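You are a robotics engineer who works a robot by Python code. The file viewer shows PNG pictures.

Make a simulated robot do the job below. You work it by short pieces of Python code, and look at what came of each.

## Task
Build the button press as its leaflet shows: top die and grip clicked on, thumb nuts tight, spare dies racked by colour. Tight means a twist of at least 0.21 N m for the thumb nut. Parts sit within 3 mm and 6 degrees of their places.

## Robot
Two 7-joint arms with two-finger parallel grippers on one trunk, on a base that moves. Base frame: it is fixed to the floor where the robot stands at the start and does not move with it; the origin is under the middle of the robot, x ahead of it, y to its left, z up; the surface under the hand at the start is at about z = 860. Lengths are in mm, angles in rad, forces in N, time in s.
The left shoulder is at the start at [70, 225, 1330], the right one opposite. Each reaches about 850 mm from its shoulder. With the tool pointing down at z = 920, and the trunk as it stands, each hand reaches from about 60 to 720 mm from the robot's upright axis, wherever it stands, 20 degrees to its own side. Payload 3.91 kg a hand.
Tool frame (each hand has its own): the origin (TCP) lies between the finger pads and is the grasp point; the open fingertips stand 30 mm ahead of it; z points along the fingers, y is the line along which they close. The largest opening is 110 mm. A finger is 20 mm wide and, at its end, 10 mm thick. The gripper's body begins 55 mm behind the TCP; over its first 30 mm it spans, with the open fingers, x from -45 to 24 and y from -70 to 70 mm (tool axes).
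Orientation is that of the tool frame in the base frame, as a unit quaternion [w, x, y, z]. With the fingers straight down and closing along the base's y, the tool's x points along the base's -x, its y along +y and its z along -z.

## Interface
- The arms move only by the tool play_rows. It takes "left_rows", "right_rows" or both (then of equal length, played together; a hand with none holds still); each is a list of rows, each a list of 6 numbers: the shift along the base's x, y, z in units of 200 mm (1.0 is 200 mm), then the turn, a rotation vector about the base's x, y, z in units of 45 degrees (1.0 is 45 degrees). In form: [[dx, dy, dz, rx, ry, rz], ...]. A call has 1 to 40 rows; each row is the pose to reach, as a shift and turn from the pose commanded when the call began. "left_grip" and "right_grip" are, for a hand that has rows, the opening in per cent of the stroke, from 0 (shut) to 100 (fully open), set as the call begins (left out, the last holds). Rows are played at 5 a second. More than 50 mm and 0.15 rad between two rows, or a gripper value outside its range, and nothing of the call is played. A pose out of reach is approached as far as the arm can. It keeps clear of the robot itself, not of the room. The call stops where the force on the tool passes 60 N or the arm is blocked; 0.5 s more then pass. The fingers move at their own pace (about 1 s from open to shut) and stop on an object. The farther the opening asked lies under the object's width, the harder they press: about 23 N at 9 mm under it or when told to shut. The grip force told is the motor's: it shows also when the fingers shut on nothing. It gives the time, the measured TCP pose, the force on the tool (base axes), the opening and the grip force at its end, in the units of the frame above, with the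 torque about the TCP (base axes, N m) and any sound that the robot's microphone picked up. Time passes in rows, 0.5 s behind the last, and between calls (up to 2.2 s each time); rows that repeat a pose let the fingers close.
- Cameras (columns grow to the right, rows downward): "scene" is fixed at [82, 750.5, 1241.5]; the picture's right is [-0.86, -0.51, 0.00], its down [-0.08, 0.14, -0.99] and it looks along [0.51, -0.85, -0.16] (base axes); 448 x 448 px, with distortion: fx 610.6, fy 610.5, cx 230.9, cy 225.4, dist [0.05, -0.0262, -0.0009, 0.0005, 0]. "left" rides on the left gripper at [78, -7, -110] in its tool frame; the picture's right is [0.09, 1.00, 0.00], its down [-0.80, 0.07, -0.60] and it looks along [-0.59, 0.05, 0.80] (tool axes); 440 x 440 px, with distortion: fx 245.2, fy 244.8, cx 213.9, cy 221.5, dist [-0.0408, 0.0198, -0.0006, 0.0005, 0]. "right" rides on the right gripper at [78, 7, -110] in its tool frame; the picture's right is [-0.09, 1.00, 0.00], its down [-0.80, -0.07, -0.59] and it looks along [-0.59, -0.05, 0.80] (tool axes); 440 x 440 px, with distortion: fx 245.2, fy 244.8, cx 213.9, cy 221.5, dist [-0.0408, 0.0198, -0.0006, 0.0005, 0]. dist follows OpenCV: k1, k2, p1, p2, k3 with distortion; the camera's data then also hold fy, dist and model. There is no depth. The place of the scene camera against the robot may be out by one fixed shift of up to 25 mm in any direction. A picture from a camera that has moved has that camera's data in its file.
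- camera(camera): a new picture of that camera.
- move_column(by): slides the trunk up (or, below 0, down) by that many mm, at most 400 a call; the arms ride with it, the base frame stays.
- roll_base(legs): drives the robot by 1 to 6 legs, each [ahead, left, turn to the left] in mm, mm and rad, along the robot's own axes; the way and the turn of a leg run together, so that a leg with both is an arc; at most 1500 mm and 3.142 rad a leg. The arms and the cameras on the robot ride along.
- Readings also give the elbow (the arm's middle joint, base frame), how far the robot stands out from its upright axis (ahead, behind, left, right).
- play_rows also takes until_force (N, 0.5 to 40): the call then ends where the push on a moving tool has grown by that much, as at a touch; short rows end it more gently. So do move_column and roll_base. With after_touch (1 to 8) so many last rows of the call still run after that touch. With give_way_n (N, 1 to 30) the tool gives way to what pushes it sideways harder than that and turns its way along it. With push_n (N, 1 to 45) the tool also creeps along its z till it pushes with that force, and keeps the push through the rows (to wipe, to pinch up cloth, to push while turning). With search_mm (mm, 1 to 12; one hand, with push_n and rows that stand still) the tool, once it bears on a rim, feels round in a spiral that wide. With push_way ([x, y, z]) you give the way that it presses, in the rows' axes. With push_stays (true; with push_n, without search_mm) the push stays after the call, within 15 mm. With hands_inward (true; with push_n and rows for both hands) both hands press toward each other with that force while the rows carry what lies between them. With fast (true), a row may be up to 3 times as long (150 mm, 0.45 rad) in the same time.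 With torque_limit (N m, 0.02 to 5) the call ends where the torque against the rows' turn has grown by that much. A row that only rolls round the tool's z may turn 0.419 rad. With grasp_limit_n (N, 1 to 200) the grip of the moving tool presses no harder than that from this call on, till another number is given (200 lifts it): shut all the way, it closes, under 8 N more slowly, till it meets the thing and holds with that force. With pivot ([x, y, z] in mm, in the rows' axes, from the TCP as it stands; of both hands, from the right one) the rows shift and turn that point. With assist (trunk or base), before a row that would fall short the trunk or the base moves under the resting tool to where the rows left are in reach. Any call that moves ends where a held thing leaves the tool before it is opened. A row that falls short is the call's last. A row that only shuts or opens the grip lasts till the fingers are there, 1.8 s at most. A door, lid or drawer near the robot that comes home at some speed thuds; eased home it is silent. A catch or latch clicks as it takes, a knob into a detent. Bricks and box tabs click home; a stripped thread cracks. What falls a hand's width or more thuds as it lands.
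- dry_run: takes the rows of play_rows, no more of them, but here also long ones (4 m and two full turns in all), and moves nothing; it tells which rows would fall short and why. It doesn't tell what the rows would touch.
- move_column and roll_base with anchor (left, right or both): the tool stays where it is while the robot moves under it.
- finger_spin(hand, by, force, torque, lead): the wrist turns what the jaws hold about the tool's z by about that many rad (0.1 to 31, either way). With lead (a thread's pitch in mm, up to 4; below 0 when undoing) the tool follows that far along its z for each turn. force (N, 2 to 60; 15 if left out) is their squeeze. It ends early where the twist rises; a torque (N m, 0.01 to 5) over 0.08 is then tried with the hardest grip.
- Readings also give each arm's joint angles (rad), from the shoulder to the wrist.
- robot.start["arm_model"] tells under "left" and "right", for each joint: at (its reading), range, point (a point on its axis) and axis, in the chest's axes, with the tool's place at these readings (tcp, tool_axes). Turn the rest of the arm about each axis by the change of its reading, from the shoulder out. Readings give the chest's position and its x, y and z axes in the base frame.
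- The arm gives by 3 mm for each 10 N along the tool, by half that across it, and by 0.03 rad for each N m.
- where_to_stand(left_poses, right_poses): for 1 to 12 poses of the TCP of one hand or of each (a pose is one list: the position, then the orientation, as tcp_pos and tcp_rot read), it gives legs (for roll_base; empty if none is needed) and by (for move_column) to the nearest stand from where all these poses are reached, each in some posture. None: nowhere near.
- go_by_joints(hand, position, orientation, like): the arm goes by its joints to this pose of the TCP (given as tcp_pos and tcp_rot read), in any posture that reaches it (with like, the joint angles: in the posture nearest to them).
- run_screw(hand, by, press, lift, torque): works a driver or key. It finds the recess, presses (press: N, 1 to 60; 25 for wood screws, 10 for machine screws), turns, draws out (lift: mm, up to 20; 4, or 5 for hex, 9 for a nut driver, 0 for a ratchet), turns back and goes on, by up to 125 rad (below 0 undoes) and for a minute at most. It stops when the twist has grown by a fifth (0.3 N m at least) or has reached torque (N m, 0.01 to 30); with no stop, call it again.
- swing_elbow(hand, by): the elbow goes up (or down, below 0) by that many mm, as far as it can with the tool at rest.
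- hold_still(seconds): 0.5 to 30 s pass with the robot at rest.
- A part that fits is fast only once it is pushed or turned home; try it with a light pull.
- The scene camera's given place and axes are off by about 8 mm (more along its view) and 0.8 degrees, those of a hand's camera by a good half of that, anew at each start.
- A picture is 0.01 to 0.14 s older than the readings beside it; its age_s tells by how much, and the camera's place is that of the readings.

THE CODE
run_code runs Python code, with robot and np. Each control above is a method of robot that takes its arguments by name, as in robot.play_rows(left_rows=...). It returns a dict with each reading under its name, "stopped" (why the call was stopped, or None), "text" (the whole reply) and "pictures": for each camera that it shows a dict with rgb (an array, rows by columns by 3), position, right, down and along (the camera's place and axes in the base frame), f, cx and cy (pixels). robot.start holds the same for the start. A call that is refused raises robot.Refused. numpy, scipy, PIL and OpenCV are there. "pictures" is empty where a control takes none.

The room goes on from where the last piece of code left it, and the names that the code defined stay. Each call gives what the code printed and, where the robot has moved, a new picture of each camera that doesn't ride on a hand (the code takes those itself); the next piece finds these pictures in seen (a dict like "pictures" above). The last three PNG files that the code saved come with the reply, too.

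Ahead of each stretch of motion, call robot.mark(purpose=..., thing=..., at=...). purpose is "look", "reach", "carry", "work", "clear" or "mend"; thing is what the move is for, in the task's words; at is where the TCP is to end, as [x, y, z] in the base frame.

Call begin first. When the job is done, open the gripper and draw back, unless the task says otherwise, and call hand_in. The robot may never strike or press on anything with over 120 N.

Request:
begin()

```text
The code runs in /workdir/runs/start0.
t: 0.0
left_tcp_pos: [400.9, 417.2, 1299.6]
left_tcp_rot: [0.0, 0.0, 1.0, 0.0]
left_ft_force: [0.8, -0.4, 0.3]
left_moment: [0.02, 0.03, 0.02]
left_gripper_width: 109.9
left_gripper_force: 0.1
left_joint angles: [-0.023, 2.466, 0.086, 1.798, -1.339, 0.873, 1.958]
left_elbow: [97.4, 411.7, 1564.3]
right_tcp_pos: [459.0, -385.1, 1219.7]
right_tcp_rot: [0.0, 0.0, 1.0, 0.0]
right_ft_force: [-0.5, -0.6, -1.1]
right_moment: [0.02, -0.02, 0.03]
right_gripper_width: 110.1
right_gripper_force: 0.1
right_joint angles: [-0.33, 2.4, 0.258, 1.773, -1.178, 0.71, 2.176]
right_elbow: [160.4, -422.6, 1534.2]
trunk travel left (down, up): [-825.0, 115.0]
robot x, y, heading: [1.0, -0.3, 0.002]
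stands out: [511.0, 265.0, 488.0, 501.0]
chest position: [4.6, -0.3, 1330.1]
chest axes: [[1.0, 0.0, -0.0032], [0.0, 1.0, 0.0], [0.0032, 0.0, 1.0]]
at 0 s; pictures: scene
```

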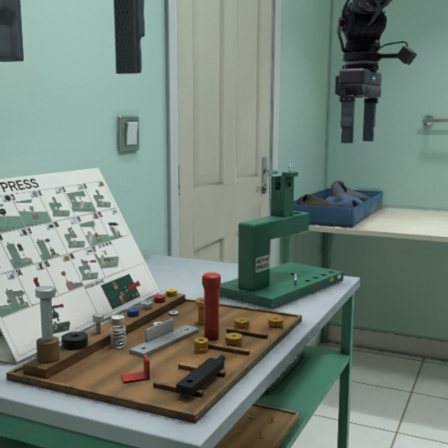

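```python
from PIL import Image
import cv2, json
print(robot.start.keys())
print(robot.start['arm_model'])
P={}
for c in ['scene','left','right']:
    r=robot.camera(camera=c)
    p=r['pictures'][c]; P[c]=p
    print(c,{k:v for k,v in p.items() if k!='rgb'})
    Image.fromarray(p['rgb']).resize((1100,1100),Image.LANCZOS).save(f'{c}0.png')
print(r['text'])
```

```text
dict_keys(['stopped', 'text', 't', 'left_tcp_pos', 'left_tcp_rot', 'left_ft_force', 'left_moment', 'left_gripper_width', 'left_gripper_force', 'left_joint angles', 'left_elbow', 'right_tcp_pos', 'right_tcp_rot', 'right_ft_force', 'right_moment', 'right_gripper_width', 'right_gripper_force', 'right_joint angles', 'right_elbow', 'trunk travel left (down, up)', 'robot x, y, heading', 'stands out', 'chest position', 'chest axes', 'pictures', 'arm_model'])
{'left': {'at': [-0.02269, 2.46615, 0.08517, 1.79734, -1.33884, 0.87354, 1.95896], 'range': [[-1.15192, 2.96706], [-0.40143, 2.56563], [-2.56563, 2.56563], [0.03491, 2.51327], [-1.46608, 1.46608], [-2.00713, 2.00713], [-3.00197, 3.00197]], 'point': [[65.8, 155.0, 0.4], [65.8, 225.0, 0.4], [67.1, 281.2, 70.6], [90.3, 411.2, 235.2], [371.0, 364.6, 209.9], [393.1, 417.8, 161.9], [393.4, 417.8, 106.9]], 'axis': [[0.0, -1.0, 0.0], [0.9998, 0.0, -0.0195], [-0.0152, -0.6253, -0.7803], [0.073, 0.7776, -0.6245], [-0.2389, -0.5943, -0.7679], [-0.9256, 0.3785, -0.005], [-0.0054, 0.0, 1.0]], 'slides': [False, False, False, False, False, False, False], 'tcp': [394.1, 417.8, -28.1], 'tool_axes': [[-1.0, 0.0, -0.0054], [0.0, 1.0, 0.0], [0.0054, 0.0, -1.0]]}, 'right': {'at': [-0.32952, 2.4, 0.25813, 1.77395, -1.17775, 0.71087, 2.17677], 'range': [[-1.15192, 2.96706], [-0.40143, 2.56563], [-2.56563, 2.56563], [0.03491, 2.51327], [-1.46608, 1.46608], [-2.00713, 2.00713], [-3.00197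, 3.00197]], 'point': [[65.8, -155.0, 0.4], [65.8, -225.0, 0.4], [87.1, -285.8, 63.3], [156.1, -423.9, 207.0], [422.1, -345.0, 139.0], [450.3, -385.2, 82.3], [450.7, -385.1, 27.3]], 'axis': [[0.0, -1.0, 0.0], [-0.9472, 0.0, 0.3207], [0.2365, -0.6755, 0.6984], [-0.0325, 0.7129, 0.7005], [0.4276, -0.6236, 0.6545], [0.8221, 0.5693, 0.0053], [0.0059, 0.0009, -1.0]], 'slides': [False, False, False, False, False, False, False], 'tcp': [451.5, -385.0, -107.7], 'tool_axes': [[-1.0, 0.0003, -0.0059], [0.0003, 1.0, 0.0009], [0.0059, 0.0009, -1.0]]}}
scene {'position': array([  82. ,  750.5, 1241.5]), 'right': array([-0.8582, -0.5133,  0.    ]), 'down': array([-0.0847,  0.1415, -0.9863]), 'along': array([ 0.5063, -0.8465, -0.1649]), 'f': 610.6, 'cx': 230.9, 'cy': 225.4, 'fy': 610.5, 'dist': array([ 0.05  , -0.0262, -0.0009,  0.0005,  0.    ]), 'model': 'radial', 'age_s': 0.039}
left {'position': array([ 325.1,  410.1, 1409.9]), 'right': array([-0.0873,  0.9962,  0.001 ]), 'down': array([0.8012, 0.0696, 0.5943]), 'along': array([ 0.592 ,  0.0527, -0.8042]), 'f': 245.2, 'cx': 213.9, 'cy': 221.5, 'fy': 244.8, 'dist': array([-0.0408,  0.0198, -0.0006,  0.0005,  0.    ]), 'model': 'radial', 'age_s': 0.044}
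right {'position': array([ 379.9, -377.4, 1328.2]), 'right': array([0.0874, 0.9962, 0.0024]), 'down': array([ 0.8014, -0.0717,  0.5938]), 'along': array([ 0.5917, -0.05  , -0.8046]), 'f': 245.2, 'cx': 213.9, 'cy': 221.5, 'fy': 244.8, 'dist': array([-0.0408,  0.0198, -0.0006,  0.0005,  0.    ]), 'model': 'radial', 'age_s': 0.046}
taken
at 0 s; pictures: scene0.png, left0.png, right0.png
```

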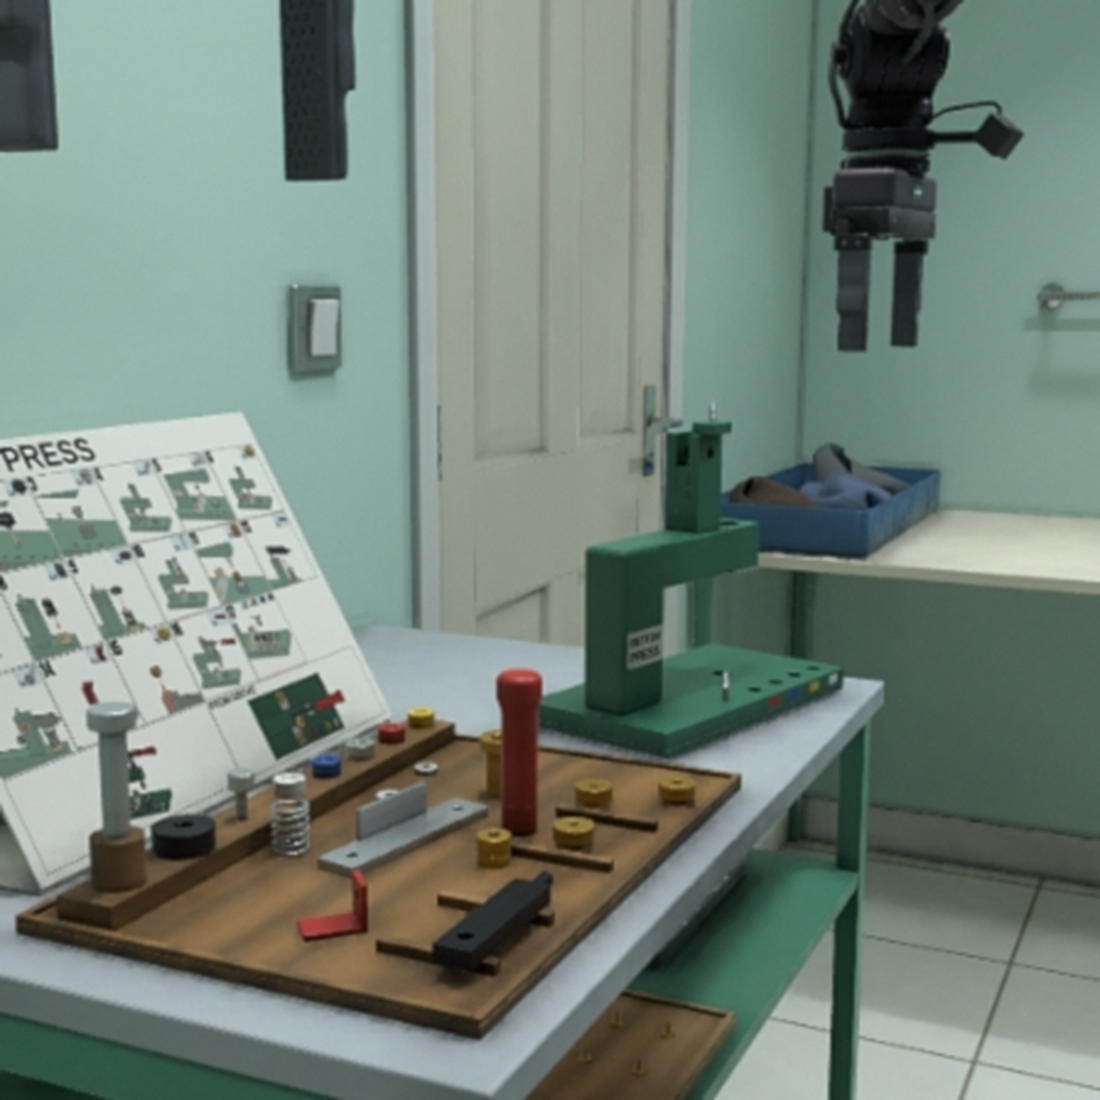

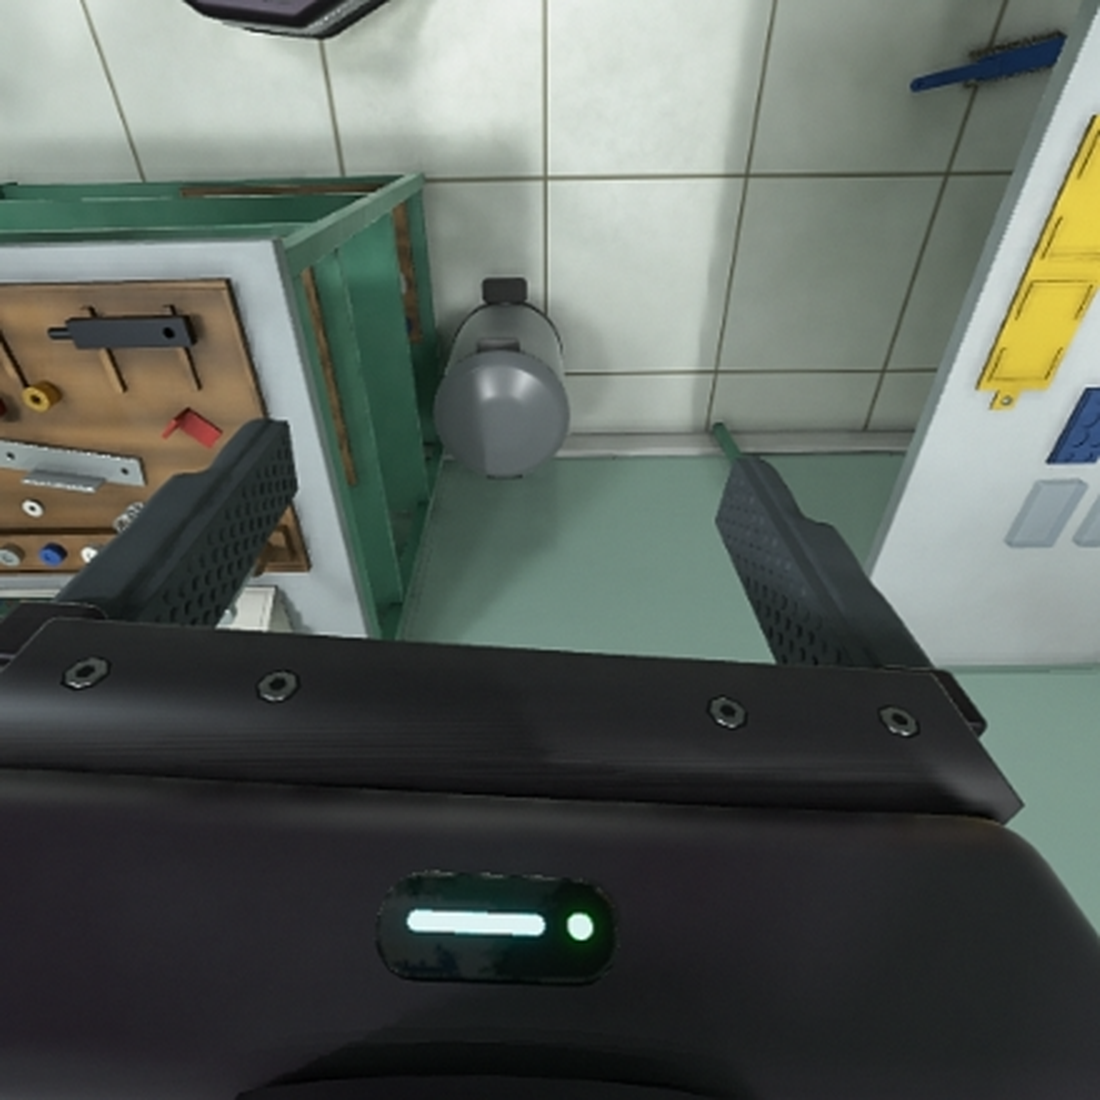

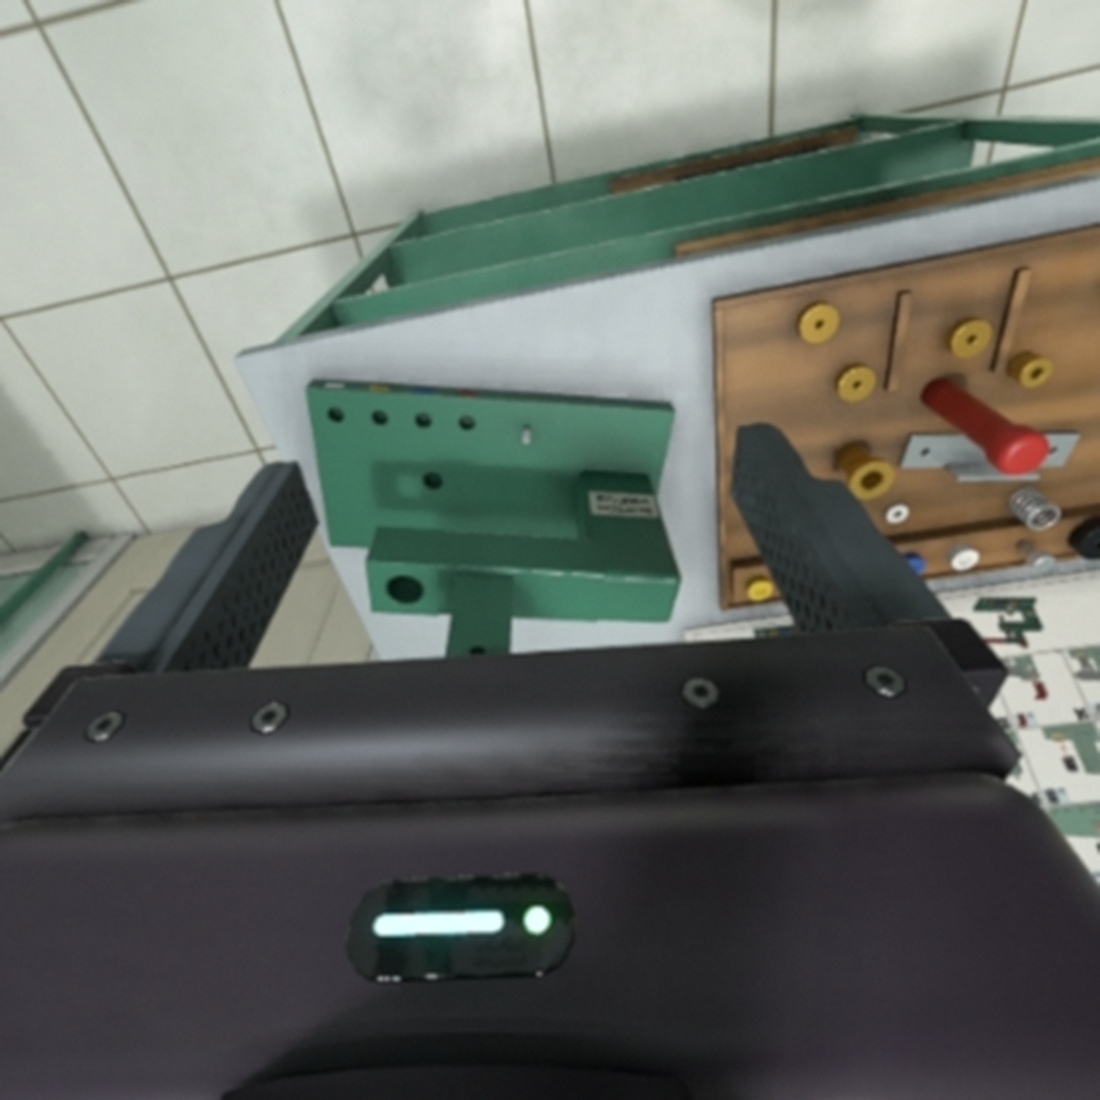

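```python
from scipy.spatial.transform import Rotation as Rot
def Kd(p): return np.array([[p['f'],0,p['cx']],[0,p['fy'],p['cy']],[0,0,1.]]), np.array(p['dist'],float)
def Rc(p): return np.array([p['right'],p['down'],p['along']],float).T
def ray(p,u,v):
    K,d=Kd(p); x=cv2.undistortPoints(np.array([[[u,v]]],float),K,d)[0,0]
    r=Rc(p)@np.array([x[0],x[1],1.]); return np.array(p['position'],float), r/np.linalg.norm(r)
def onz(p,u,v,z):
    o,r=ray(p,u,v); return o+r*(z-o[2])/r[2]
def proj(p,X):
    X=np.atleast_2d(np.array(X,float)); K,d=Kd(p)
    c=(X-np.array(p['position']))@Rc(p)
    return cv2.projectPoints(c,np.zeros(3),np.zeros(3),K,d)[0][:,0]
def tri(*obs):
    A=np.zeros((3,3));b=np.zeros(3);rs=[]
    for p,u,v in obs:
        o,r=ray(p,u,v);M=np.eye(3)-np.outer(r,r);A+=M;b+=M@o;rs.append((o,M))
    X=np.linalg.solve(A,b); return X,[round(float(np.linalg.norm(M@(X-o))),1) for o,M in rs]
def crop(p,u0,v0,u1,v1,name,size=1100,rot=False):
    im=Image.fromarray(p['rgb']).crop((u0,v0,u1,v1)); s=size/max(im.size)
    im=im.resize((int(im.size[0]*s),int(im.size[1]*s)),Image.BICUBIC)
    if rot: im=im.rotate(180)
    im.save(name); return s
S=P['scene'];L=P['left'];Rr=P['right']
ks=448/1100;kh=440/1100
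def s_(u,v): return (S,u*ks-.5,v*ks-.5)
def r_(u,v): return (Rr,u*kh-.5,v*kh-.5)
def l_(u,v): return (L,u*kh-.5,v*kh-.5)
print('grip top',tri(s_(520,676),r_(1022,452)))
print('nut',tri(s_(677,783),r_(818,323)))
print('nut',tri(s_(593,785),r_(856,383)))
print('nut',tri(s_(574,823),r_(970,338)))
print('nut',tri(s_(494,835),r_(1032,372),l_(39,397)))
print('tray corner',tri(s_(740,775),r_(714,300)))
print('tray corner',tri(s_(481,1020),l_(230,280)))
print('table corner',tri(s_(883,681),r_(238,353)))
print('table corner',tri(s_(497,1100),l_(280,240)))
print('base corner',tri(s_(843,668),r_(309,386)))
print('base corner',tri(s_(667,735),r_(673,407)))
print('leaflet corner',onz(*s_(390,716),862),onz(*r_(686,632),862),onz(*s_(42,890),862),onz(*l_(277,590),862))
crop(S,0,160,170,370,'a.png')
crop(S,0,255,190,420,'b.png')
crop(S,160,150,360,380,'c.png')
```

```text
grip top (array([597.39630093, -73.4225347 , 985.6201254 ]), [16.9, 16.9])
nut (array([ 532.95977794, -184.62796784,  895.04404608]), [16.5, 16.5])
nut (array([ 580.81022872, -146.64219529,  894.27851558]), [17.3, 17.3])
nut (array([552.61137818, -71.5195108 , 894.51390907]), [16.7, 16.7])
nut (array([576.80526174, -16.16523115, 895.26188802]), [20.3, 13.1, 8.1])
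tray corner (array([ 514.84635793, -256.68223481,  885.1885358 ]), [17.2, 17.2])
tray corner (array([459.32377079, 186.28639599, 901.77659413]), [7.8, 7.8])
table corner (array([ 521.51581204, -601.10870243,  885.19908643]), [17.9, 17.9])
table corner (array([428.46144458, 223.0766636 , 887.02202622]), [5.5, 5.5])
base corner (array([ 543.63405607, -549.23277992,  904.71426441]), [17.0, 17.0])
base corner (array([ 589.6074482 , -283.25014219,  895.71002651]), [18.8, 18.8])
leaflet corner [ 921.02615266 -328.34683929  862.        ] [ 836.66692519 -258.85231745  862.        ] [859.10772773 122.08926019 862.        ] [805.49802955 148.78285985 862.        ]
at 0 s; pictures: a.png, b.png, c.png
```

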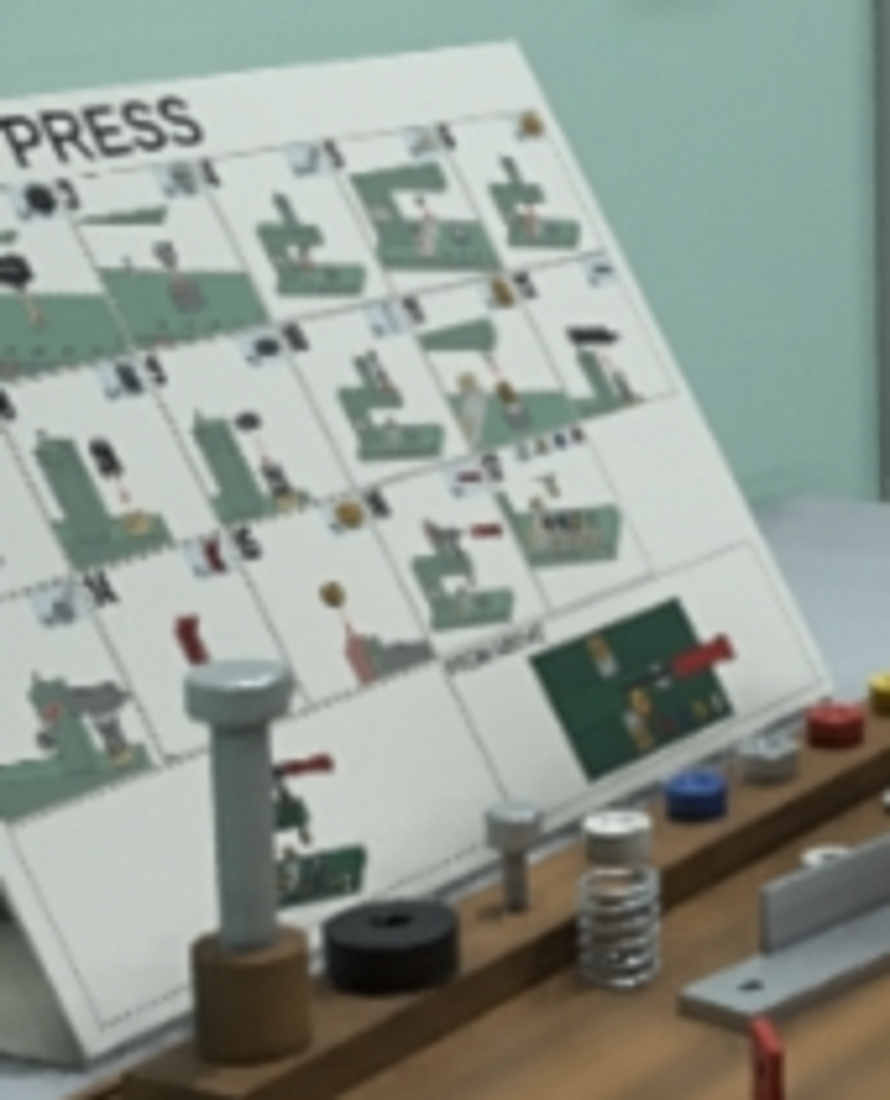

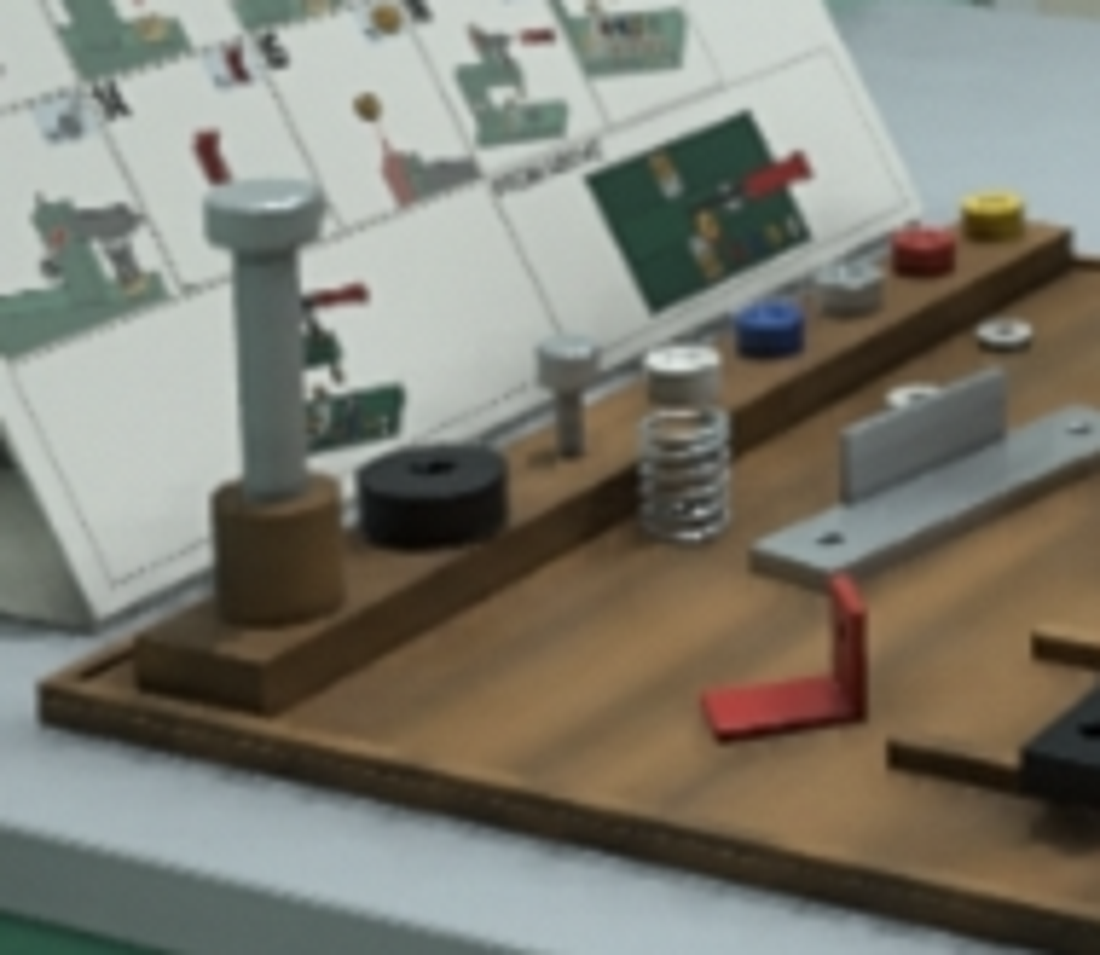

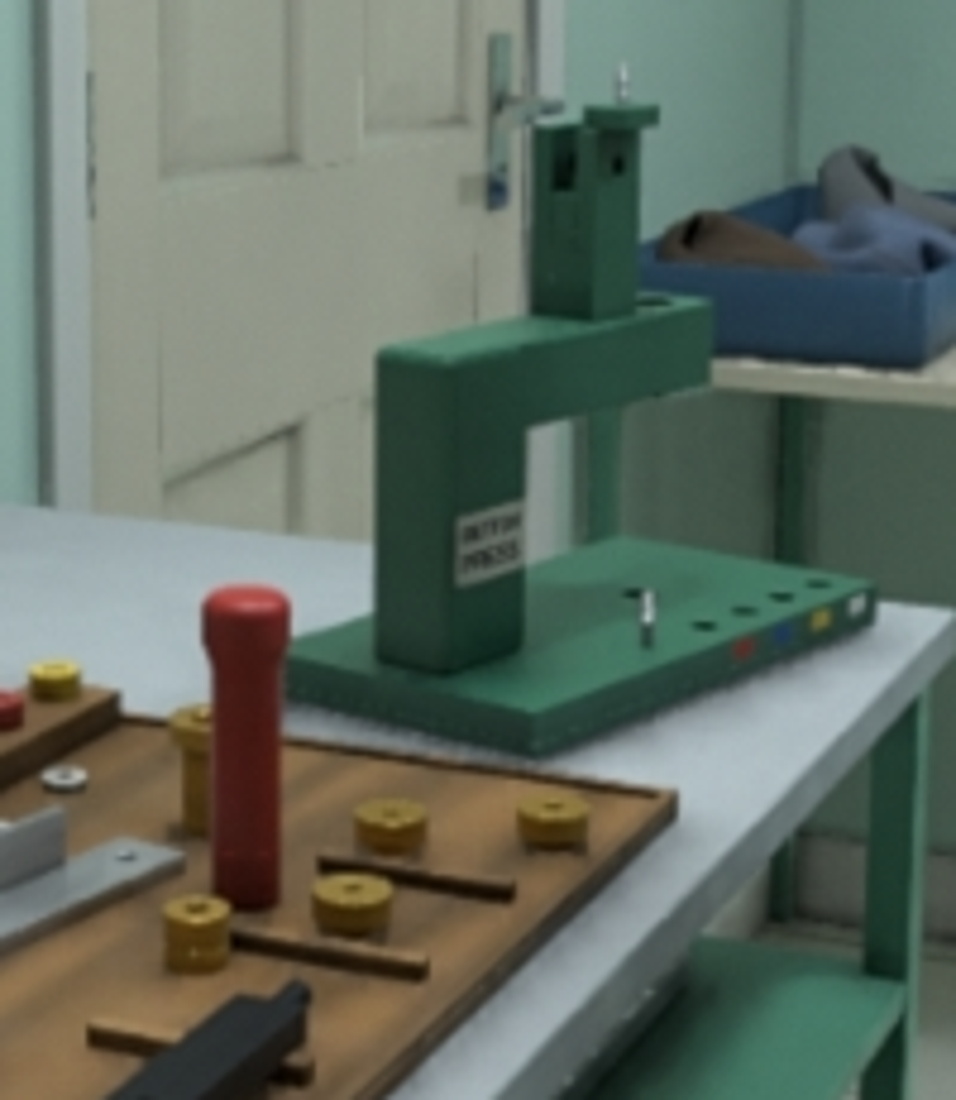

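```python
from scipy.optimize import least_squares
obs=[[s_(520,676),r_(1022,452)],[s_(677,783),r_(818,323)],[s_(593,785),r_(856,383)],[s_(574,823),r_(970,338)],
[s_(494,835),r_(1032,372),l_(39,397)],[s_(740,775),r_(714,300)],[s_(481,1020),l_(230,280)],[s_(883,681),r_(238,353)],[s_(497,1100),l_(280,240)],
[s_(843,668),r_(309,386)],[s_(667,735),r_(673,407)],[s_(390,716),r_(686,632)],[s_(42,890),l_(277,590)],[s_(421,712),r_(760,589)],[s_(326,760),l_(52,553),r_(912,563)],[s_(426,766),r_(897,513)],[s_(20,915),l_(310,571)],[s_(352,854),l_(125,470)],[s_(457,807),r_(925,452)]]
tips=[([459,-440,1190],s_(905,346)),([459,-330,1190],s_(852,350))]
def mk(x):
    q=dict(S); q['position']=S['position']+x[:3]; R=Rot.from_rotvec(x[3:6]).as_matrix()
    for k in ['right','down','along']: q[k]=R@S[k]
    return q
def res(x):
    q=mk(x);out=[]
    for o in obs:
        oo=[(q if p is S else p,u,v) for p,u,v in o]
        X,_=tri(*oo)
        for p,u,v in oo: out+=list(proj(p,X)[0]-[u,v])
    out+=list(x[:3]/15)+list(x[3:]/0.012)
    return np.array(out)
f=least_squares(res,np.zeros(6),x_scale=[1,1,1,.001,.001,.001]);print(f.x,np.abs(f.fun).mean())
S2=mk(f.x)
for o in obs:
    X,e=tri(*[(S2 if p is S else p,u,v) for p,u,v in o]);print(X.round(),e)
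print(proj(S2,[[459,-445,1190],[459,-325,1190],[401,357,1270]])/ks)
A,_=tri((S2,)+s_(390,716)[1:],r_(686,632));B,_=tri((S2,)+s_(42,890)[1:],l_(277,590))
e=(B-A)/np.linalg.norm(B-A);o,r=ray(S2,*s_(243,413)[1:]);T=o+r*((A-o)@e)/(r@e);print(A,B,T,np.linalg.norm(T-A),np.linalg.norm(B-A))
```

```text
[-1.24719507e+01  3.10109361e+00 -9.99935804e+00  1.53964595e-02
 -3.38069805e-03 -1.76545443e-02] 0.41029425796451585
[586. -77. 974.] [0.5, 0.5]
[ 522. -185.  877.] [0.1, 0.1]
[ 570. -148.  878.] [0.6, 0.6]
[542. -71. 880.] [0.9, 0.9]
[571. -19. 885.] [1.5, 1.9, 2.0]
[ 504. -258.  864.] [0.4, 0.4]
[462. 166. 868.] [0.1, 0.1]
[ 513. -623.  850.] [0.6, 0.6]
[429. 207. 854.] [1.7, 1.7]
[ 535. -566.  874.] [2.0, 2.0]
[ 579. -286.  877.] [0.8, 0.8]
[ 834. -259.  865.] [0.3, 0.3]
[802. 148. 864.] [2.0, 2.0]
[ 758. -201.  893.] [0.8, 0.8]
[744. -66. 894.] [2.5, 2.9, 4.3]
[682. -96. 892.] [1.9, 1.9]
[764. 195. 873.] [0.7, 0.7]
[652.  25. 871.] [0.9, 0.9]
[638. -74. 874.] [0.8, 0.8]
[[886.97183106 332.36120861]
 [835.6503862  337.838948  ]
 [291.74420091 167.28114538]]
[ 834.23887617 -259.46144862  864.88819223] [802.27482598 148.49090961 863.53046011] [ 974.59664745 -247.60025857 1124.43689173] 295.307499393081 409.2049248536551
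at 0 s; pictures: none, as the robot has not moved
```

```python
for z in [0,150,300,400]:
    print(z,[onz(*l_(u,v),z).round()[:2] for u,v in [(185,0),(215,22),(320,38),(390,0)]])
print('legs',onz(*l_(424,178),0),onz(*r_(420,213),0),onz(*r_(858,117),0))
def q2R(q): return Rot.from_quat([q[1],q[2],q[3],q[0]]).as_matrix()
def R2q(R):
    q=Rot.from_matrix(R).as_quat(); return [float(q[3]),float(q[0]),float(q[1]),float(q[2])]
def Rz(d): return Rot.from_euler('z',d,degrees=True).as_matrix()
def Ry(d): return Rot.from_euler('y',d,degrees=True).as_matrix()
def Rx(d): return Rot.from_euler('x',d,degrees=True).as_matrix()
DOWN=np.diag([-1.,1,-1])
def ori(yaw=0,tilt=0,roll=0): # tilt: fingers from straight down toward heading 'yaw'
    return Rz(yaw)@Ry(-tilt)@DOWN@Rz(roll)
print(ori(0,44))
for pos,yaw in [([863,-52,1097],0),([863,-52,1097],-10),([855,50,1097],4),([870,-150,1097],0)]:
    print(robot.where_to_stand(left_poses=[pos+R2q(ori(yaw,44))])['text'])
crop(L,60,0,180,40,'a.png')
```

```text
0 [array([ 223., -209.]), array([ 248., -164.]), array([254.,  18.]), array([192., 145.])]
150 [array([ 234., -143.]), array([ 256., -103.]), array([261.,  60.]), array([206., 174.])]
300 [array([245., -77.]), array([264., -41.]), array([269., 102.]), array([220., 202.])]
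400 [array([252., -33.]), array([270.,  -1.]), array([274., 129.]), array([230., 220.])]
legs [454.969946   199.69100663   0.        ] [ 522.03178796 -610.72302443    0.        ] [438.31307461 197.5810297    0.        ]
[[-0.7193398   0.          0.69465837]
 [ 0.          1.          0.        ]
 [-0.69465837  0.         -0.7193398 ]]
legs: [[150.0, 0.0, 0.0], [0.0, 0.0, -0.262]]
by: 0.0
legs: [[150.0, -150.0, 0.0]]
by: 0.0
legs: [[150.0, -75.0, 0.0]]
by: 0.0
legs: [[150.0, -150.0, 0.0], [0.0, 0.0, -0.262]]
by: 0.0
at 0 s; pictures: scene, a.png
```

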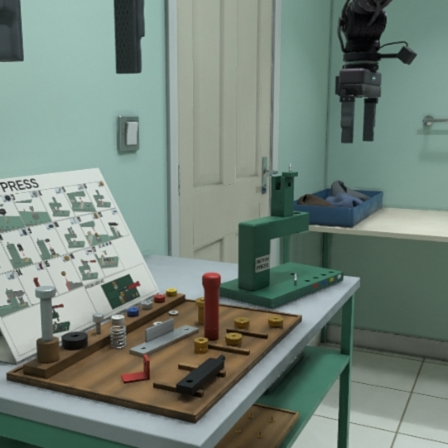

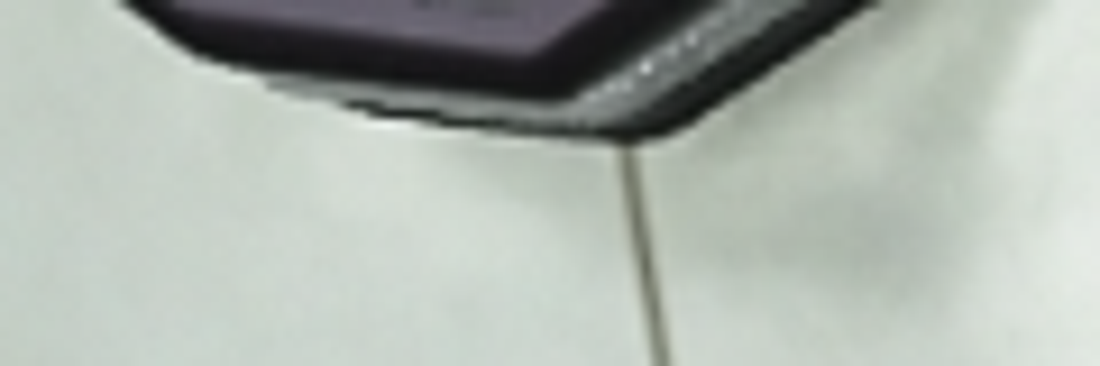

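```python
def s2(u,v): return (S2,)+s_(u,v)[1:]
print('bore',tri(s2(729,523),r_(405,589)))
print('arm top corner',tri(s2(757,522),r_(369,562)))
print('arm top back corner',tri(s2(622,556),r_(679,579)))
print('die hole',tri(s2(720,672),r_(432,480)))
print('stud top',tri(s2(726,672),r_(526,440)))
print('fork hole',tri(s2(712,453),r_(478,652)))
for u,v in [(713,402),(712,425)]:
    o,r=ray(*s2(u,v)); print(o+r*(-455-o[1])/r[1])
AM=robot.start['arm_model']
def fk_chest(hand,q):
    m=AM[hand]; R=np.eye(3); t=np.zeros(3); pts=[];axs=[]
    for i in range(7):
        a=np.array(m['axis'][i]);a=a/np.linalg.norm(a);p=np.array(m['point'][i])
        pts.append(R@p+t);axs.append(R@a)
        Ri=Rot.from_rotvec(a*(q[i]-m['at'][i])).as_matrix()
        t=R@(p-Ri@p)+t; R=R@Ri
    return R@np.array(m['tcp'])+t, R@np.array(m['tool_axes']).T, np.array(pts),np.array(axs)
def ik(hand,pos,R,chest,q0,hd=0,it=150,mid_w=0.0):
    C=Rz(hd); pc=C.T@(np.array(pos,float)-chest); Rt=C.T@R
    lo,hi=np.array(AM[hand]['range']).T; q=np.clip(np.array(q0,float),lo+.02,hi-.02)
    for k in range(it):
        p,Rr_,pts,axs=fk_chest(hand,q)
        e=np.r_[(pc-p)/300,Rot.from_matrix(Rt@Rr_.T).as_rotvec()]
        if np.linalg.norm(e)<1e-3: break
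        J=np.vstack([np.cross(axs,p-pts).T/300,axs.T])
        w=np.ones(7)
        for _ in range(3):
            Jw=J*w; dq=w*(Jw.T@np.linalg.solve(Jw@Jw.T+1e-3*np.eye(6),e))
            bad=((q+dq<lo+.02)&(dq<0)&(q<lo+.05))|((q+dq>hi-.02)&(dq>0)&(q>hi-.05))
            if not bad.any(): break
            w[bad]=0
        dq*=min(1,0.25/max(1e-9,np.abs(dq).max())); q=np.clip(q+dq,lo+.02,hi-.02)
    return q,np.linalg.norm(e[:3])*300,np.linalg.norm(e[3:])
print(fk_chest('left',np.zeros(7))[:3])
print(fk_chest('right',np.zeros(7))[:3])
for st in [[150,-150],[150,-200],[150,-250]]:
  for pos,yaw in [([863,-52,1097],0),([855,50,1097],4),([870,-150,1097],0)]:
    print(st,pos,ik('left',pos,ori(yaw,44),np.array(st+[1330.]),AM['left']['at']))
```

```text
bore (array([ 619.44815863, -484.19318805, 1020.83692443]), [5.1, 5.1])
arm top corner (array([ 598.63755425, -502.55299285, 1019.54651189]), [3.7, 3.7])
arm top back corner (array([ 633.07837347, -306.71957443, 1016.87760645]), [2.8, 2.8])
die hole (array([ 624.20126791, -485.55533843,  877.94425009]), [1.0, 1.0])
stud top (array([ 582.141778  , -402.35851819,  902.62833139]), [1.8, 1.8])
fork hole (array([ 611.20933181, -429.94338222, 1090.66141614]), [4.6, 4.6])
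[ 618.23457731 -455.         1129.69544802]
[ 619.03058175 -455.         1109.47870578]
(array([  68.55537441,  225.08461256, -849.55537224]), array([[-1.00000908e+00, -1.41178268e-04,  3.31241493e-03],
       [-1.41174811e-04,  9.99999990e-01,  1.89888339e-06],
       [-3.31241516e-03,  1.43122935e-06, -1.00000909e+00]]), array([[ 6.58000000e+01,  1.55000000e+02,  4.00000000e-01],
       [ 6.58000000e+01,  2.25000000e+02,  4.00000000e-01],
       [ 6.60176009e+01,  2.25039371e+02, -8.95339819e+01],
       [ 8.67478284e+01,  2.25054957e+02, -2.99537928e+02],
       [ 6.77469537e+01,  2.25001651e+02, -5.84569688e+02],
       [ 6.79561513e+01,  2.25081479e+02, -6.59553685e+02],
       [ 6.81371983e+01,  2.25084360e+02, -7.14554205e+02]]))
(array([  68.31295358, -225.0144332 , -849.57446814]), array([[-1.00001257e+00,  1.24790234e-04,  3.12097100e-03],
       [ 1.19880857e-04,  1.00000043e+00,  1.29250606e-04],
       [-3.12122438e-03,  1.27868475e-04, -1.00001293e+00]]), array([[ 6.58000000e+01, -1.55000000e+02,  4.00000000e-01],
       [ 6.58000000e+01, -2.25000000e+02,  4.00000000e-01],
       [ 6.60786388e+01, -2.25023015e+02, -8.96370026e+01],
       [ 8.66460773e+01, -2.24987599e+02, -2.99540026e+02],
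       [ 6.75011765e+01, -2.24944227e+02, -5.84564026e+02],
       [ 6.77179406e+01, -2.24926673e+02, -6.59571511e+02],
       [ 6.78881187e+01, -2.25010383e+02, -7.14572729e+02]]))
[150, -150] [863, -52, 1097] (array([-1.13192   ,  2.54563   ,  0.88952094,  1.65516224, -0.58482745,
       -0.30056715,  2.53606387]), np.float64(76.92411756044639), np.float64(0.13155529751657147))
[150, -150] [855, 50, 1097] (array([-1.13192   ,  2.54563   ,  0.79932176,  1.55205284, -0.60096879,
       -0.26972355,  2.55687534]), np.float64(28.366789705085054), np.float64(0.04886998269710878))
[150, -150] [870, -150, 1097] (array([-1.13192   ,  2.54563   ,  0.9607949 ,  1.73547695, -0.57416739,
       -0.32605573,  2.56071571]), np.float64(135.39102179018474), np.float64(0.23138037850284648))
[150, -200] [863, -52, 1097] (array([-1.13192   ,  2.53171823,  0.84564927,  1.60622787, -0.56972489,
       -0.27315833,  2.50321243]), np.float64(54.28062015064143), np.float64(0.08978814984957487))
[150, -200] [855, 50, 1097] (array([-1.13192   ,  2.54563   ,  0.7279528 ,  1.47426877, -0.55602238,
       -0.21196793,  2.5251926 ]), np.float64(8.043723487168803), np.float64(0.01273509095006084))
[150, -200] [870, -150, 1097] (array([-1.13192   ,  2.54563   ,  0.92583301,  1.69163788, -0.57851875,
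       -0.31199823,  2.54563562]), np.float64(106.58697294798452), np.float64(0.18180949907459243))
[150, -250] [863, -52, 1097] (array([-1.13192   ,  2.54563   ,  0.78082239,  1.52788769, -0.54172747,
       -0.22378842,  2.4853322 ]), np.float64(29.122630086214986), np.float64(0.04531053840020583))
[150, -250] [855, 50, 1097] (array([-1.07911685,  2.54563   ,  0.56869539,  1.43193687, -0.44294066,
       -0.12676468,  2.52676865]), np.float64(0.006527534328736475), np.float64(9.45025484907405e-06))
[150, -250] [870, -150, 1097] (array([-1.13192   ,  2.54563   ,  0.88462746,  1.64069899, -0.57467846,
       -0.29002416,  2.52651594]), np.float64(79.69296627890202), np.float64(0.13376306684685627))
at 0 s; pictures: none, as the robot has not moved
```

```python
ST={}
def upd(r,show=True):
    global LAST
    LAST=r
    for k,v in r.items():
        if k not in('text','pictures'): ST[k]=v
    if show:
        s=f"t={r.get('t')} stopped={r.get('stopped')}"
        for h in ['left','right']:
            if h+'_tcp_pos' in r: s+=f"\n {h}: {r[h+'_tcp_pos']} {r[h+'_tcp_rot']} F={r[h+'_ft_force']} M={r[h+'_moment']} w={r[h+'_gripper_width']} gf={r[h+'_gripper_force']} q={r[h+'_joint angles']}"
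        print(s)
        known=('t:','left_','right_','trunk travel','robot x','stands out','chest ')
        print('\n'.join(' >> '+l for l in r['text'].split('\n') if not l.startswith(known)))
    return r
PIC={}
def snap(cam,name=None,n=1):
    ps=[robot.camera(camera=cam)['pictures'][cam] for _ in range(n)]
    p=dict(ps[-1]); p['rgb']=np.mean([q['rgb'].astype(float) for q in ps],0).round().astype(np.uint8)
    if cam!='scene':
        p['tcp']=np.array(ST[cam+'_tcp_pos']);p['R']=q2R(ST[cam+'_tcp_rot']);p['cam']=cam
    if name: PIC[name]=p
    return p
def show(p,name,box=None,size=1100,rot=False,pts=None):
    H,W=p['rgb'].shape[:2]; box=box or (0,0,W,H)
    s=crop(p,*box,name,size,rot); return s
upd(robot.start,False)
for c,k in [('left','L0'),('right','R0')]: snap(c,k,4)
robot.mark(purpose='reach',thing='button press parts and leaflet',at=[551,197,1300])
r=upd(robot.roll_base(legs=[[150,-220,0]]))
print(r['robot x, y, heading'],r['chest position'])
show(snap('left','L1',4),'a.png',(0,0,440,280));show(snap('right','R1',4),'b.png',(0,0,440,280))
```

```text
t=2.5 stopped=None
 left: [548.9, 192.1, 1299.4] [0.0, 0.001, 1.0, 0.001] F=[0.2, 0.0, -0.2] M=[0.0, 0.02, -0.03] w=109.9 gf=0.1 q=[-0.023, 2.468, 0.086, 1.796, -1.34, 0.874, 1.958]
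 right: [604.8, -610.9, 1217.5] [-0.001, 0.001, 1.0, 0.001] F=[-1.0, 0.7, -0.1] M=[0.03, 0.02, 0.04] w=110.1 gf=0.1 q=[-0.33, 2.402, 0.258, 1.773, -1.178, 0.712, 2.176]

[148.0, -223.8, -0.001] [151.8, -226.2, 1329.8]
at 2 s; pictures: scene, a.png, b.png
```

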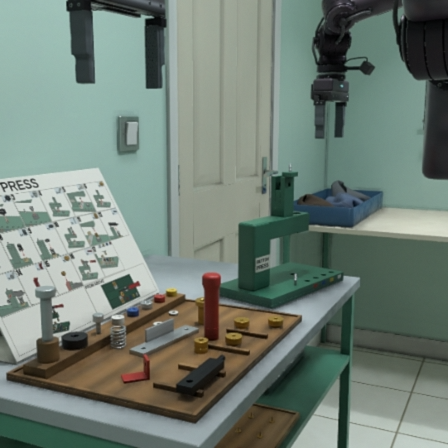

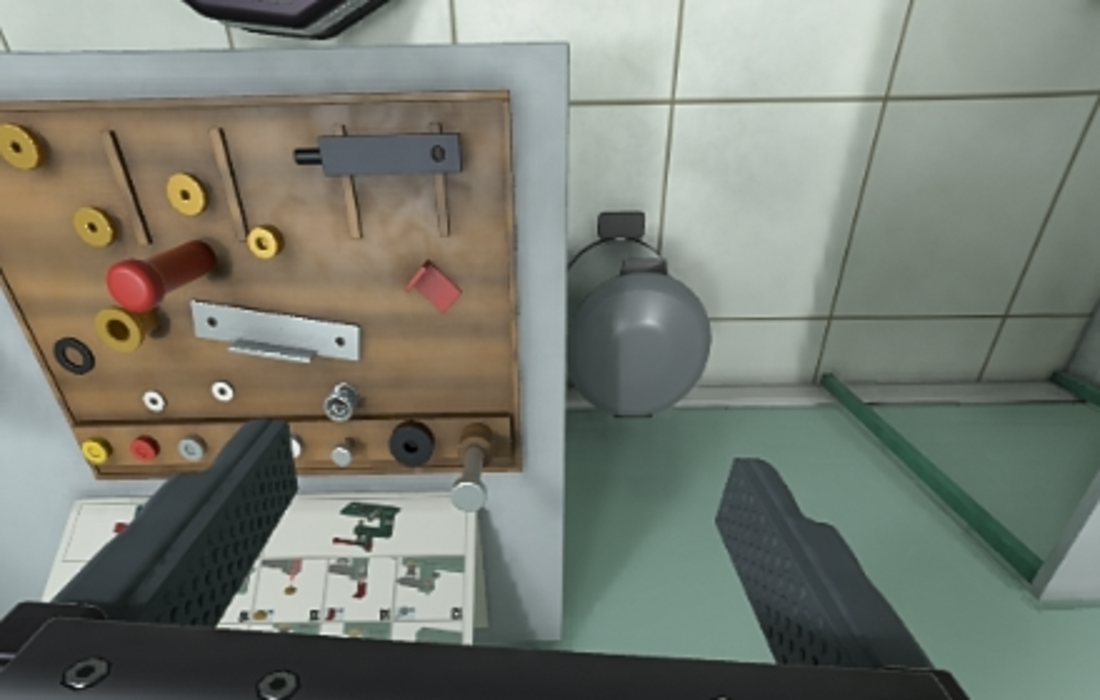

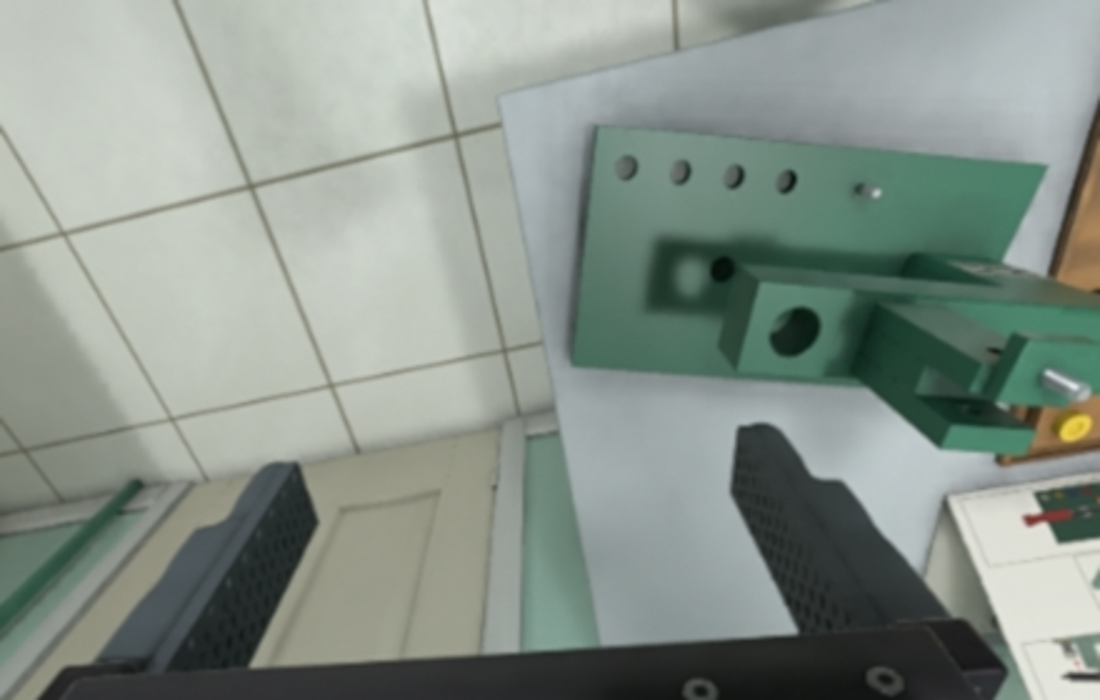

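```python
from scipy.spatial.transform import Slerp
def pose(h): return np.array(ST[h+'_tcp_pos'],float), q2R(ST[h+'_tcp_rot'])
def mkrows(h,wps,step=40,astep=0.13,ease=True,blend=0.0,start=None,n=None):
    """wps: list of (pos,R or None). Rows along the polyline with rounded corners."""
    p0,R0=start or pose(h); Ps=[p0];Rs=[R0]
    for p,R in wps: Ps.append(Ps[-1] if p is None else np.array(p,float)); Rs.append(Rs[-1] if R is None else R)
    dp=[];dR=[]
    for i in range(len(Ps)-1):
        rv=Rot.from_matrix(Rs[i+1]@Rs[i].T).as_rotvec()
        c=max(np.linalg.norm(Ps[i+1]-Ps[i])/step,np.linalg.norm(rv)/astep,1e-3); m=max(1,int(np.ceil(c*20)))
        for k in range(1,m+1):
            dp.append(Ps[i]+(Ps[i+1]-Ps[i])*k/m); dR.append(Rot.from_rotvec(rv*k/m).as_matrix()@Rs[i])
    dp=np.array([p0]+dp); dR=[R0]+dR; N=len(dp)-1
    if blend>0:
        w=int(blend*20); d2=dp.copy()
        for i in range(N+1):
            k=min(w,i,N-i); d2[i]=dp[i-k:i+k+1].mean(0)
        dp=d2
    T=N/20
    if n is None: n=max(1,int(np.ceil(T+(1 if ease and T>1.5 else 0))))
    ts=np.arange(1,n+1)/n
    if ease and n>=3:
        wt=np.ones(n); wt[0]=wt[-1]=.5; ts=np.cumsum(wt)/wt.sum()
    rows=[]
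    for t in ts:
        x=t*N;i=min(int(x),N-1);f=x-i
        p=dp[i]*(1-f)+dp[i+1]*f
        R=Rot.from_rotvec(Rot.from_matrix(dR[i+1]@dR[i].T).as_rotvec()*f).as_matrix()@dR[i]
        rows.append([float(v) for v in np.r_[(p-p0)/200,Rot.from_matrix(R@R0.T).as_rotvec()/(np.pi/4)]])
    return rows
def dry(h,wps,**k):
    rows=mkrows(h,wps,**k)
    if len(rows)>40: rows=rows[1::2]+rows[-1:]
    r=robot.dry_run(**{h+'_rows':rows[:40]}); print(len(rows),r['text']); return r
def go(h,wps,grip=None,step=40,astep=0.13,blend=0.0,ease=True,hold=0,show=True,**kw):
    rows=mkrows(h,wps,step,astep,ease,blend); rows+=[rows[-1]]*hold
    assert len(rows)<=40,len(rows)
    a={h+'_rows':rows}
    if grip is not None: a[h+'_grip']=float(np.clip(grip/110*100,0,100))
    r=robot.play_rows(**a,**kw); upd(r,False)
    if show: rep(h,r)
    return r
def rep(h,r):
    known=('t:','left_','right_','trunk travel','robot x','stands out','chest ')
    p,R=pose(h)
    print(f"t={r.get('t')} stop={r.get('stopped')} {h} p={p} z={R[:,2].round(3)} x={R[:,0].round(3)} F={r[h+'_ft_force']} M={r[h+'_moment']} w={r[h+'_gripper_width']} gf={r[h+'_gripper_force']} q={np.round(r[h+'_joint angles'],2).tolist()}")
    for l in r['text'].split('\n'):
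        if l and not l.startswith(known): print('  >>',l)
W1=([640,0,1120],ori(0,5)); W2=([850,30,1105],ori(4,44)); W3=([866,-150,1105],ori(0,44))
dry('left',[W1,W2]); dry('left',[W1,W2,W3])
# leaflet plane from hand views
L1=PIC['L1'];R1=PIC['R1']
def o_(p,u,v,s=2.5,u0=0,v0=0): return (p,u/s+u0-.5,v/s+v0-.5)
print(tri(o_(L1,78,500),o_(R1,947,497),o_(PIC['R0'],686,632),s2(390,716)))
print(tri(o_(L1,474,497),o_(PIC['L0'],277,590),s2(42,890)))
```

```text
14 every row is in reach
18 left hand would fall short: row 14, 15, 16, 17, 18 (row 14: joint 1, 2 at its end (1 is at the shoulder); short by 20.0 mm and 0.0 rad; another posture of the arm reaches the last pose; with assist the robot looks for a place from which the rows are in reach)
(array([ 837.72409871, -261.65477852,  864.63540574]), [4.5, 1.4, 3.6, 1.4])
(array([802.65732225, 149.40836273, 864.24670738]), [2.2, 0.9, 3.1])
at 2 s; pictures: scene
```

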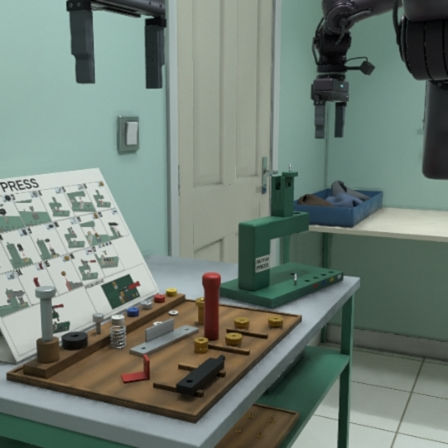

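```python
robot.mark(purpose='look',thing='leaflet',at=[850,20,1105])
go('left',[([650,50,1140],ori(0,8))])
show(snap('left','L2',6),'a.png',(0,0,440,280))
go('left',[([850,20,1105],ori(2,44))])
p=snap('left','L3',10)
show(p,'b.png',(0,0,440,280),1400,True)
```

```text
t=5.1 stop=None left p=[ 649.    52.7 1138.6] z=[ 0.138  0.002 -0.99 ] x=[-0.99  -0.002 -0.138] F=[0.9, -0.5, -0.2] M=[-0.01, 0.01, 0.01] w=109.9 gf=0.0 q=[-0.71, 2.37, 0.64, 1.87, -1.06, 0.36, 2.53]
  >> left joints allow a turn about the tool's z of: [5.585, -0.524]
t=7.1 stop=None left p=[ 851.6   19.5 1108.6] z=[ 0.694  0.022 -0.72 ] x=[-0.72  -0.023 -0.694] F=[-0.4, -0.2, -0.8] M=[0.02, -0.03, -0.01] w=109.9 gf=0.1 q=[-1.11, 2.54, 0.75, 1.5, -0.58, -0.21, 2.5]
  >> left joints allow a turn about the tool's z of: [5.411, -0.524]
at 7 s; pictures: scene, a.png, b.png
```

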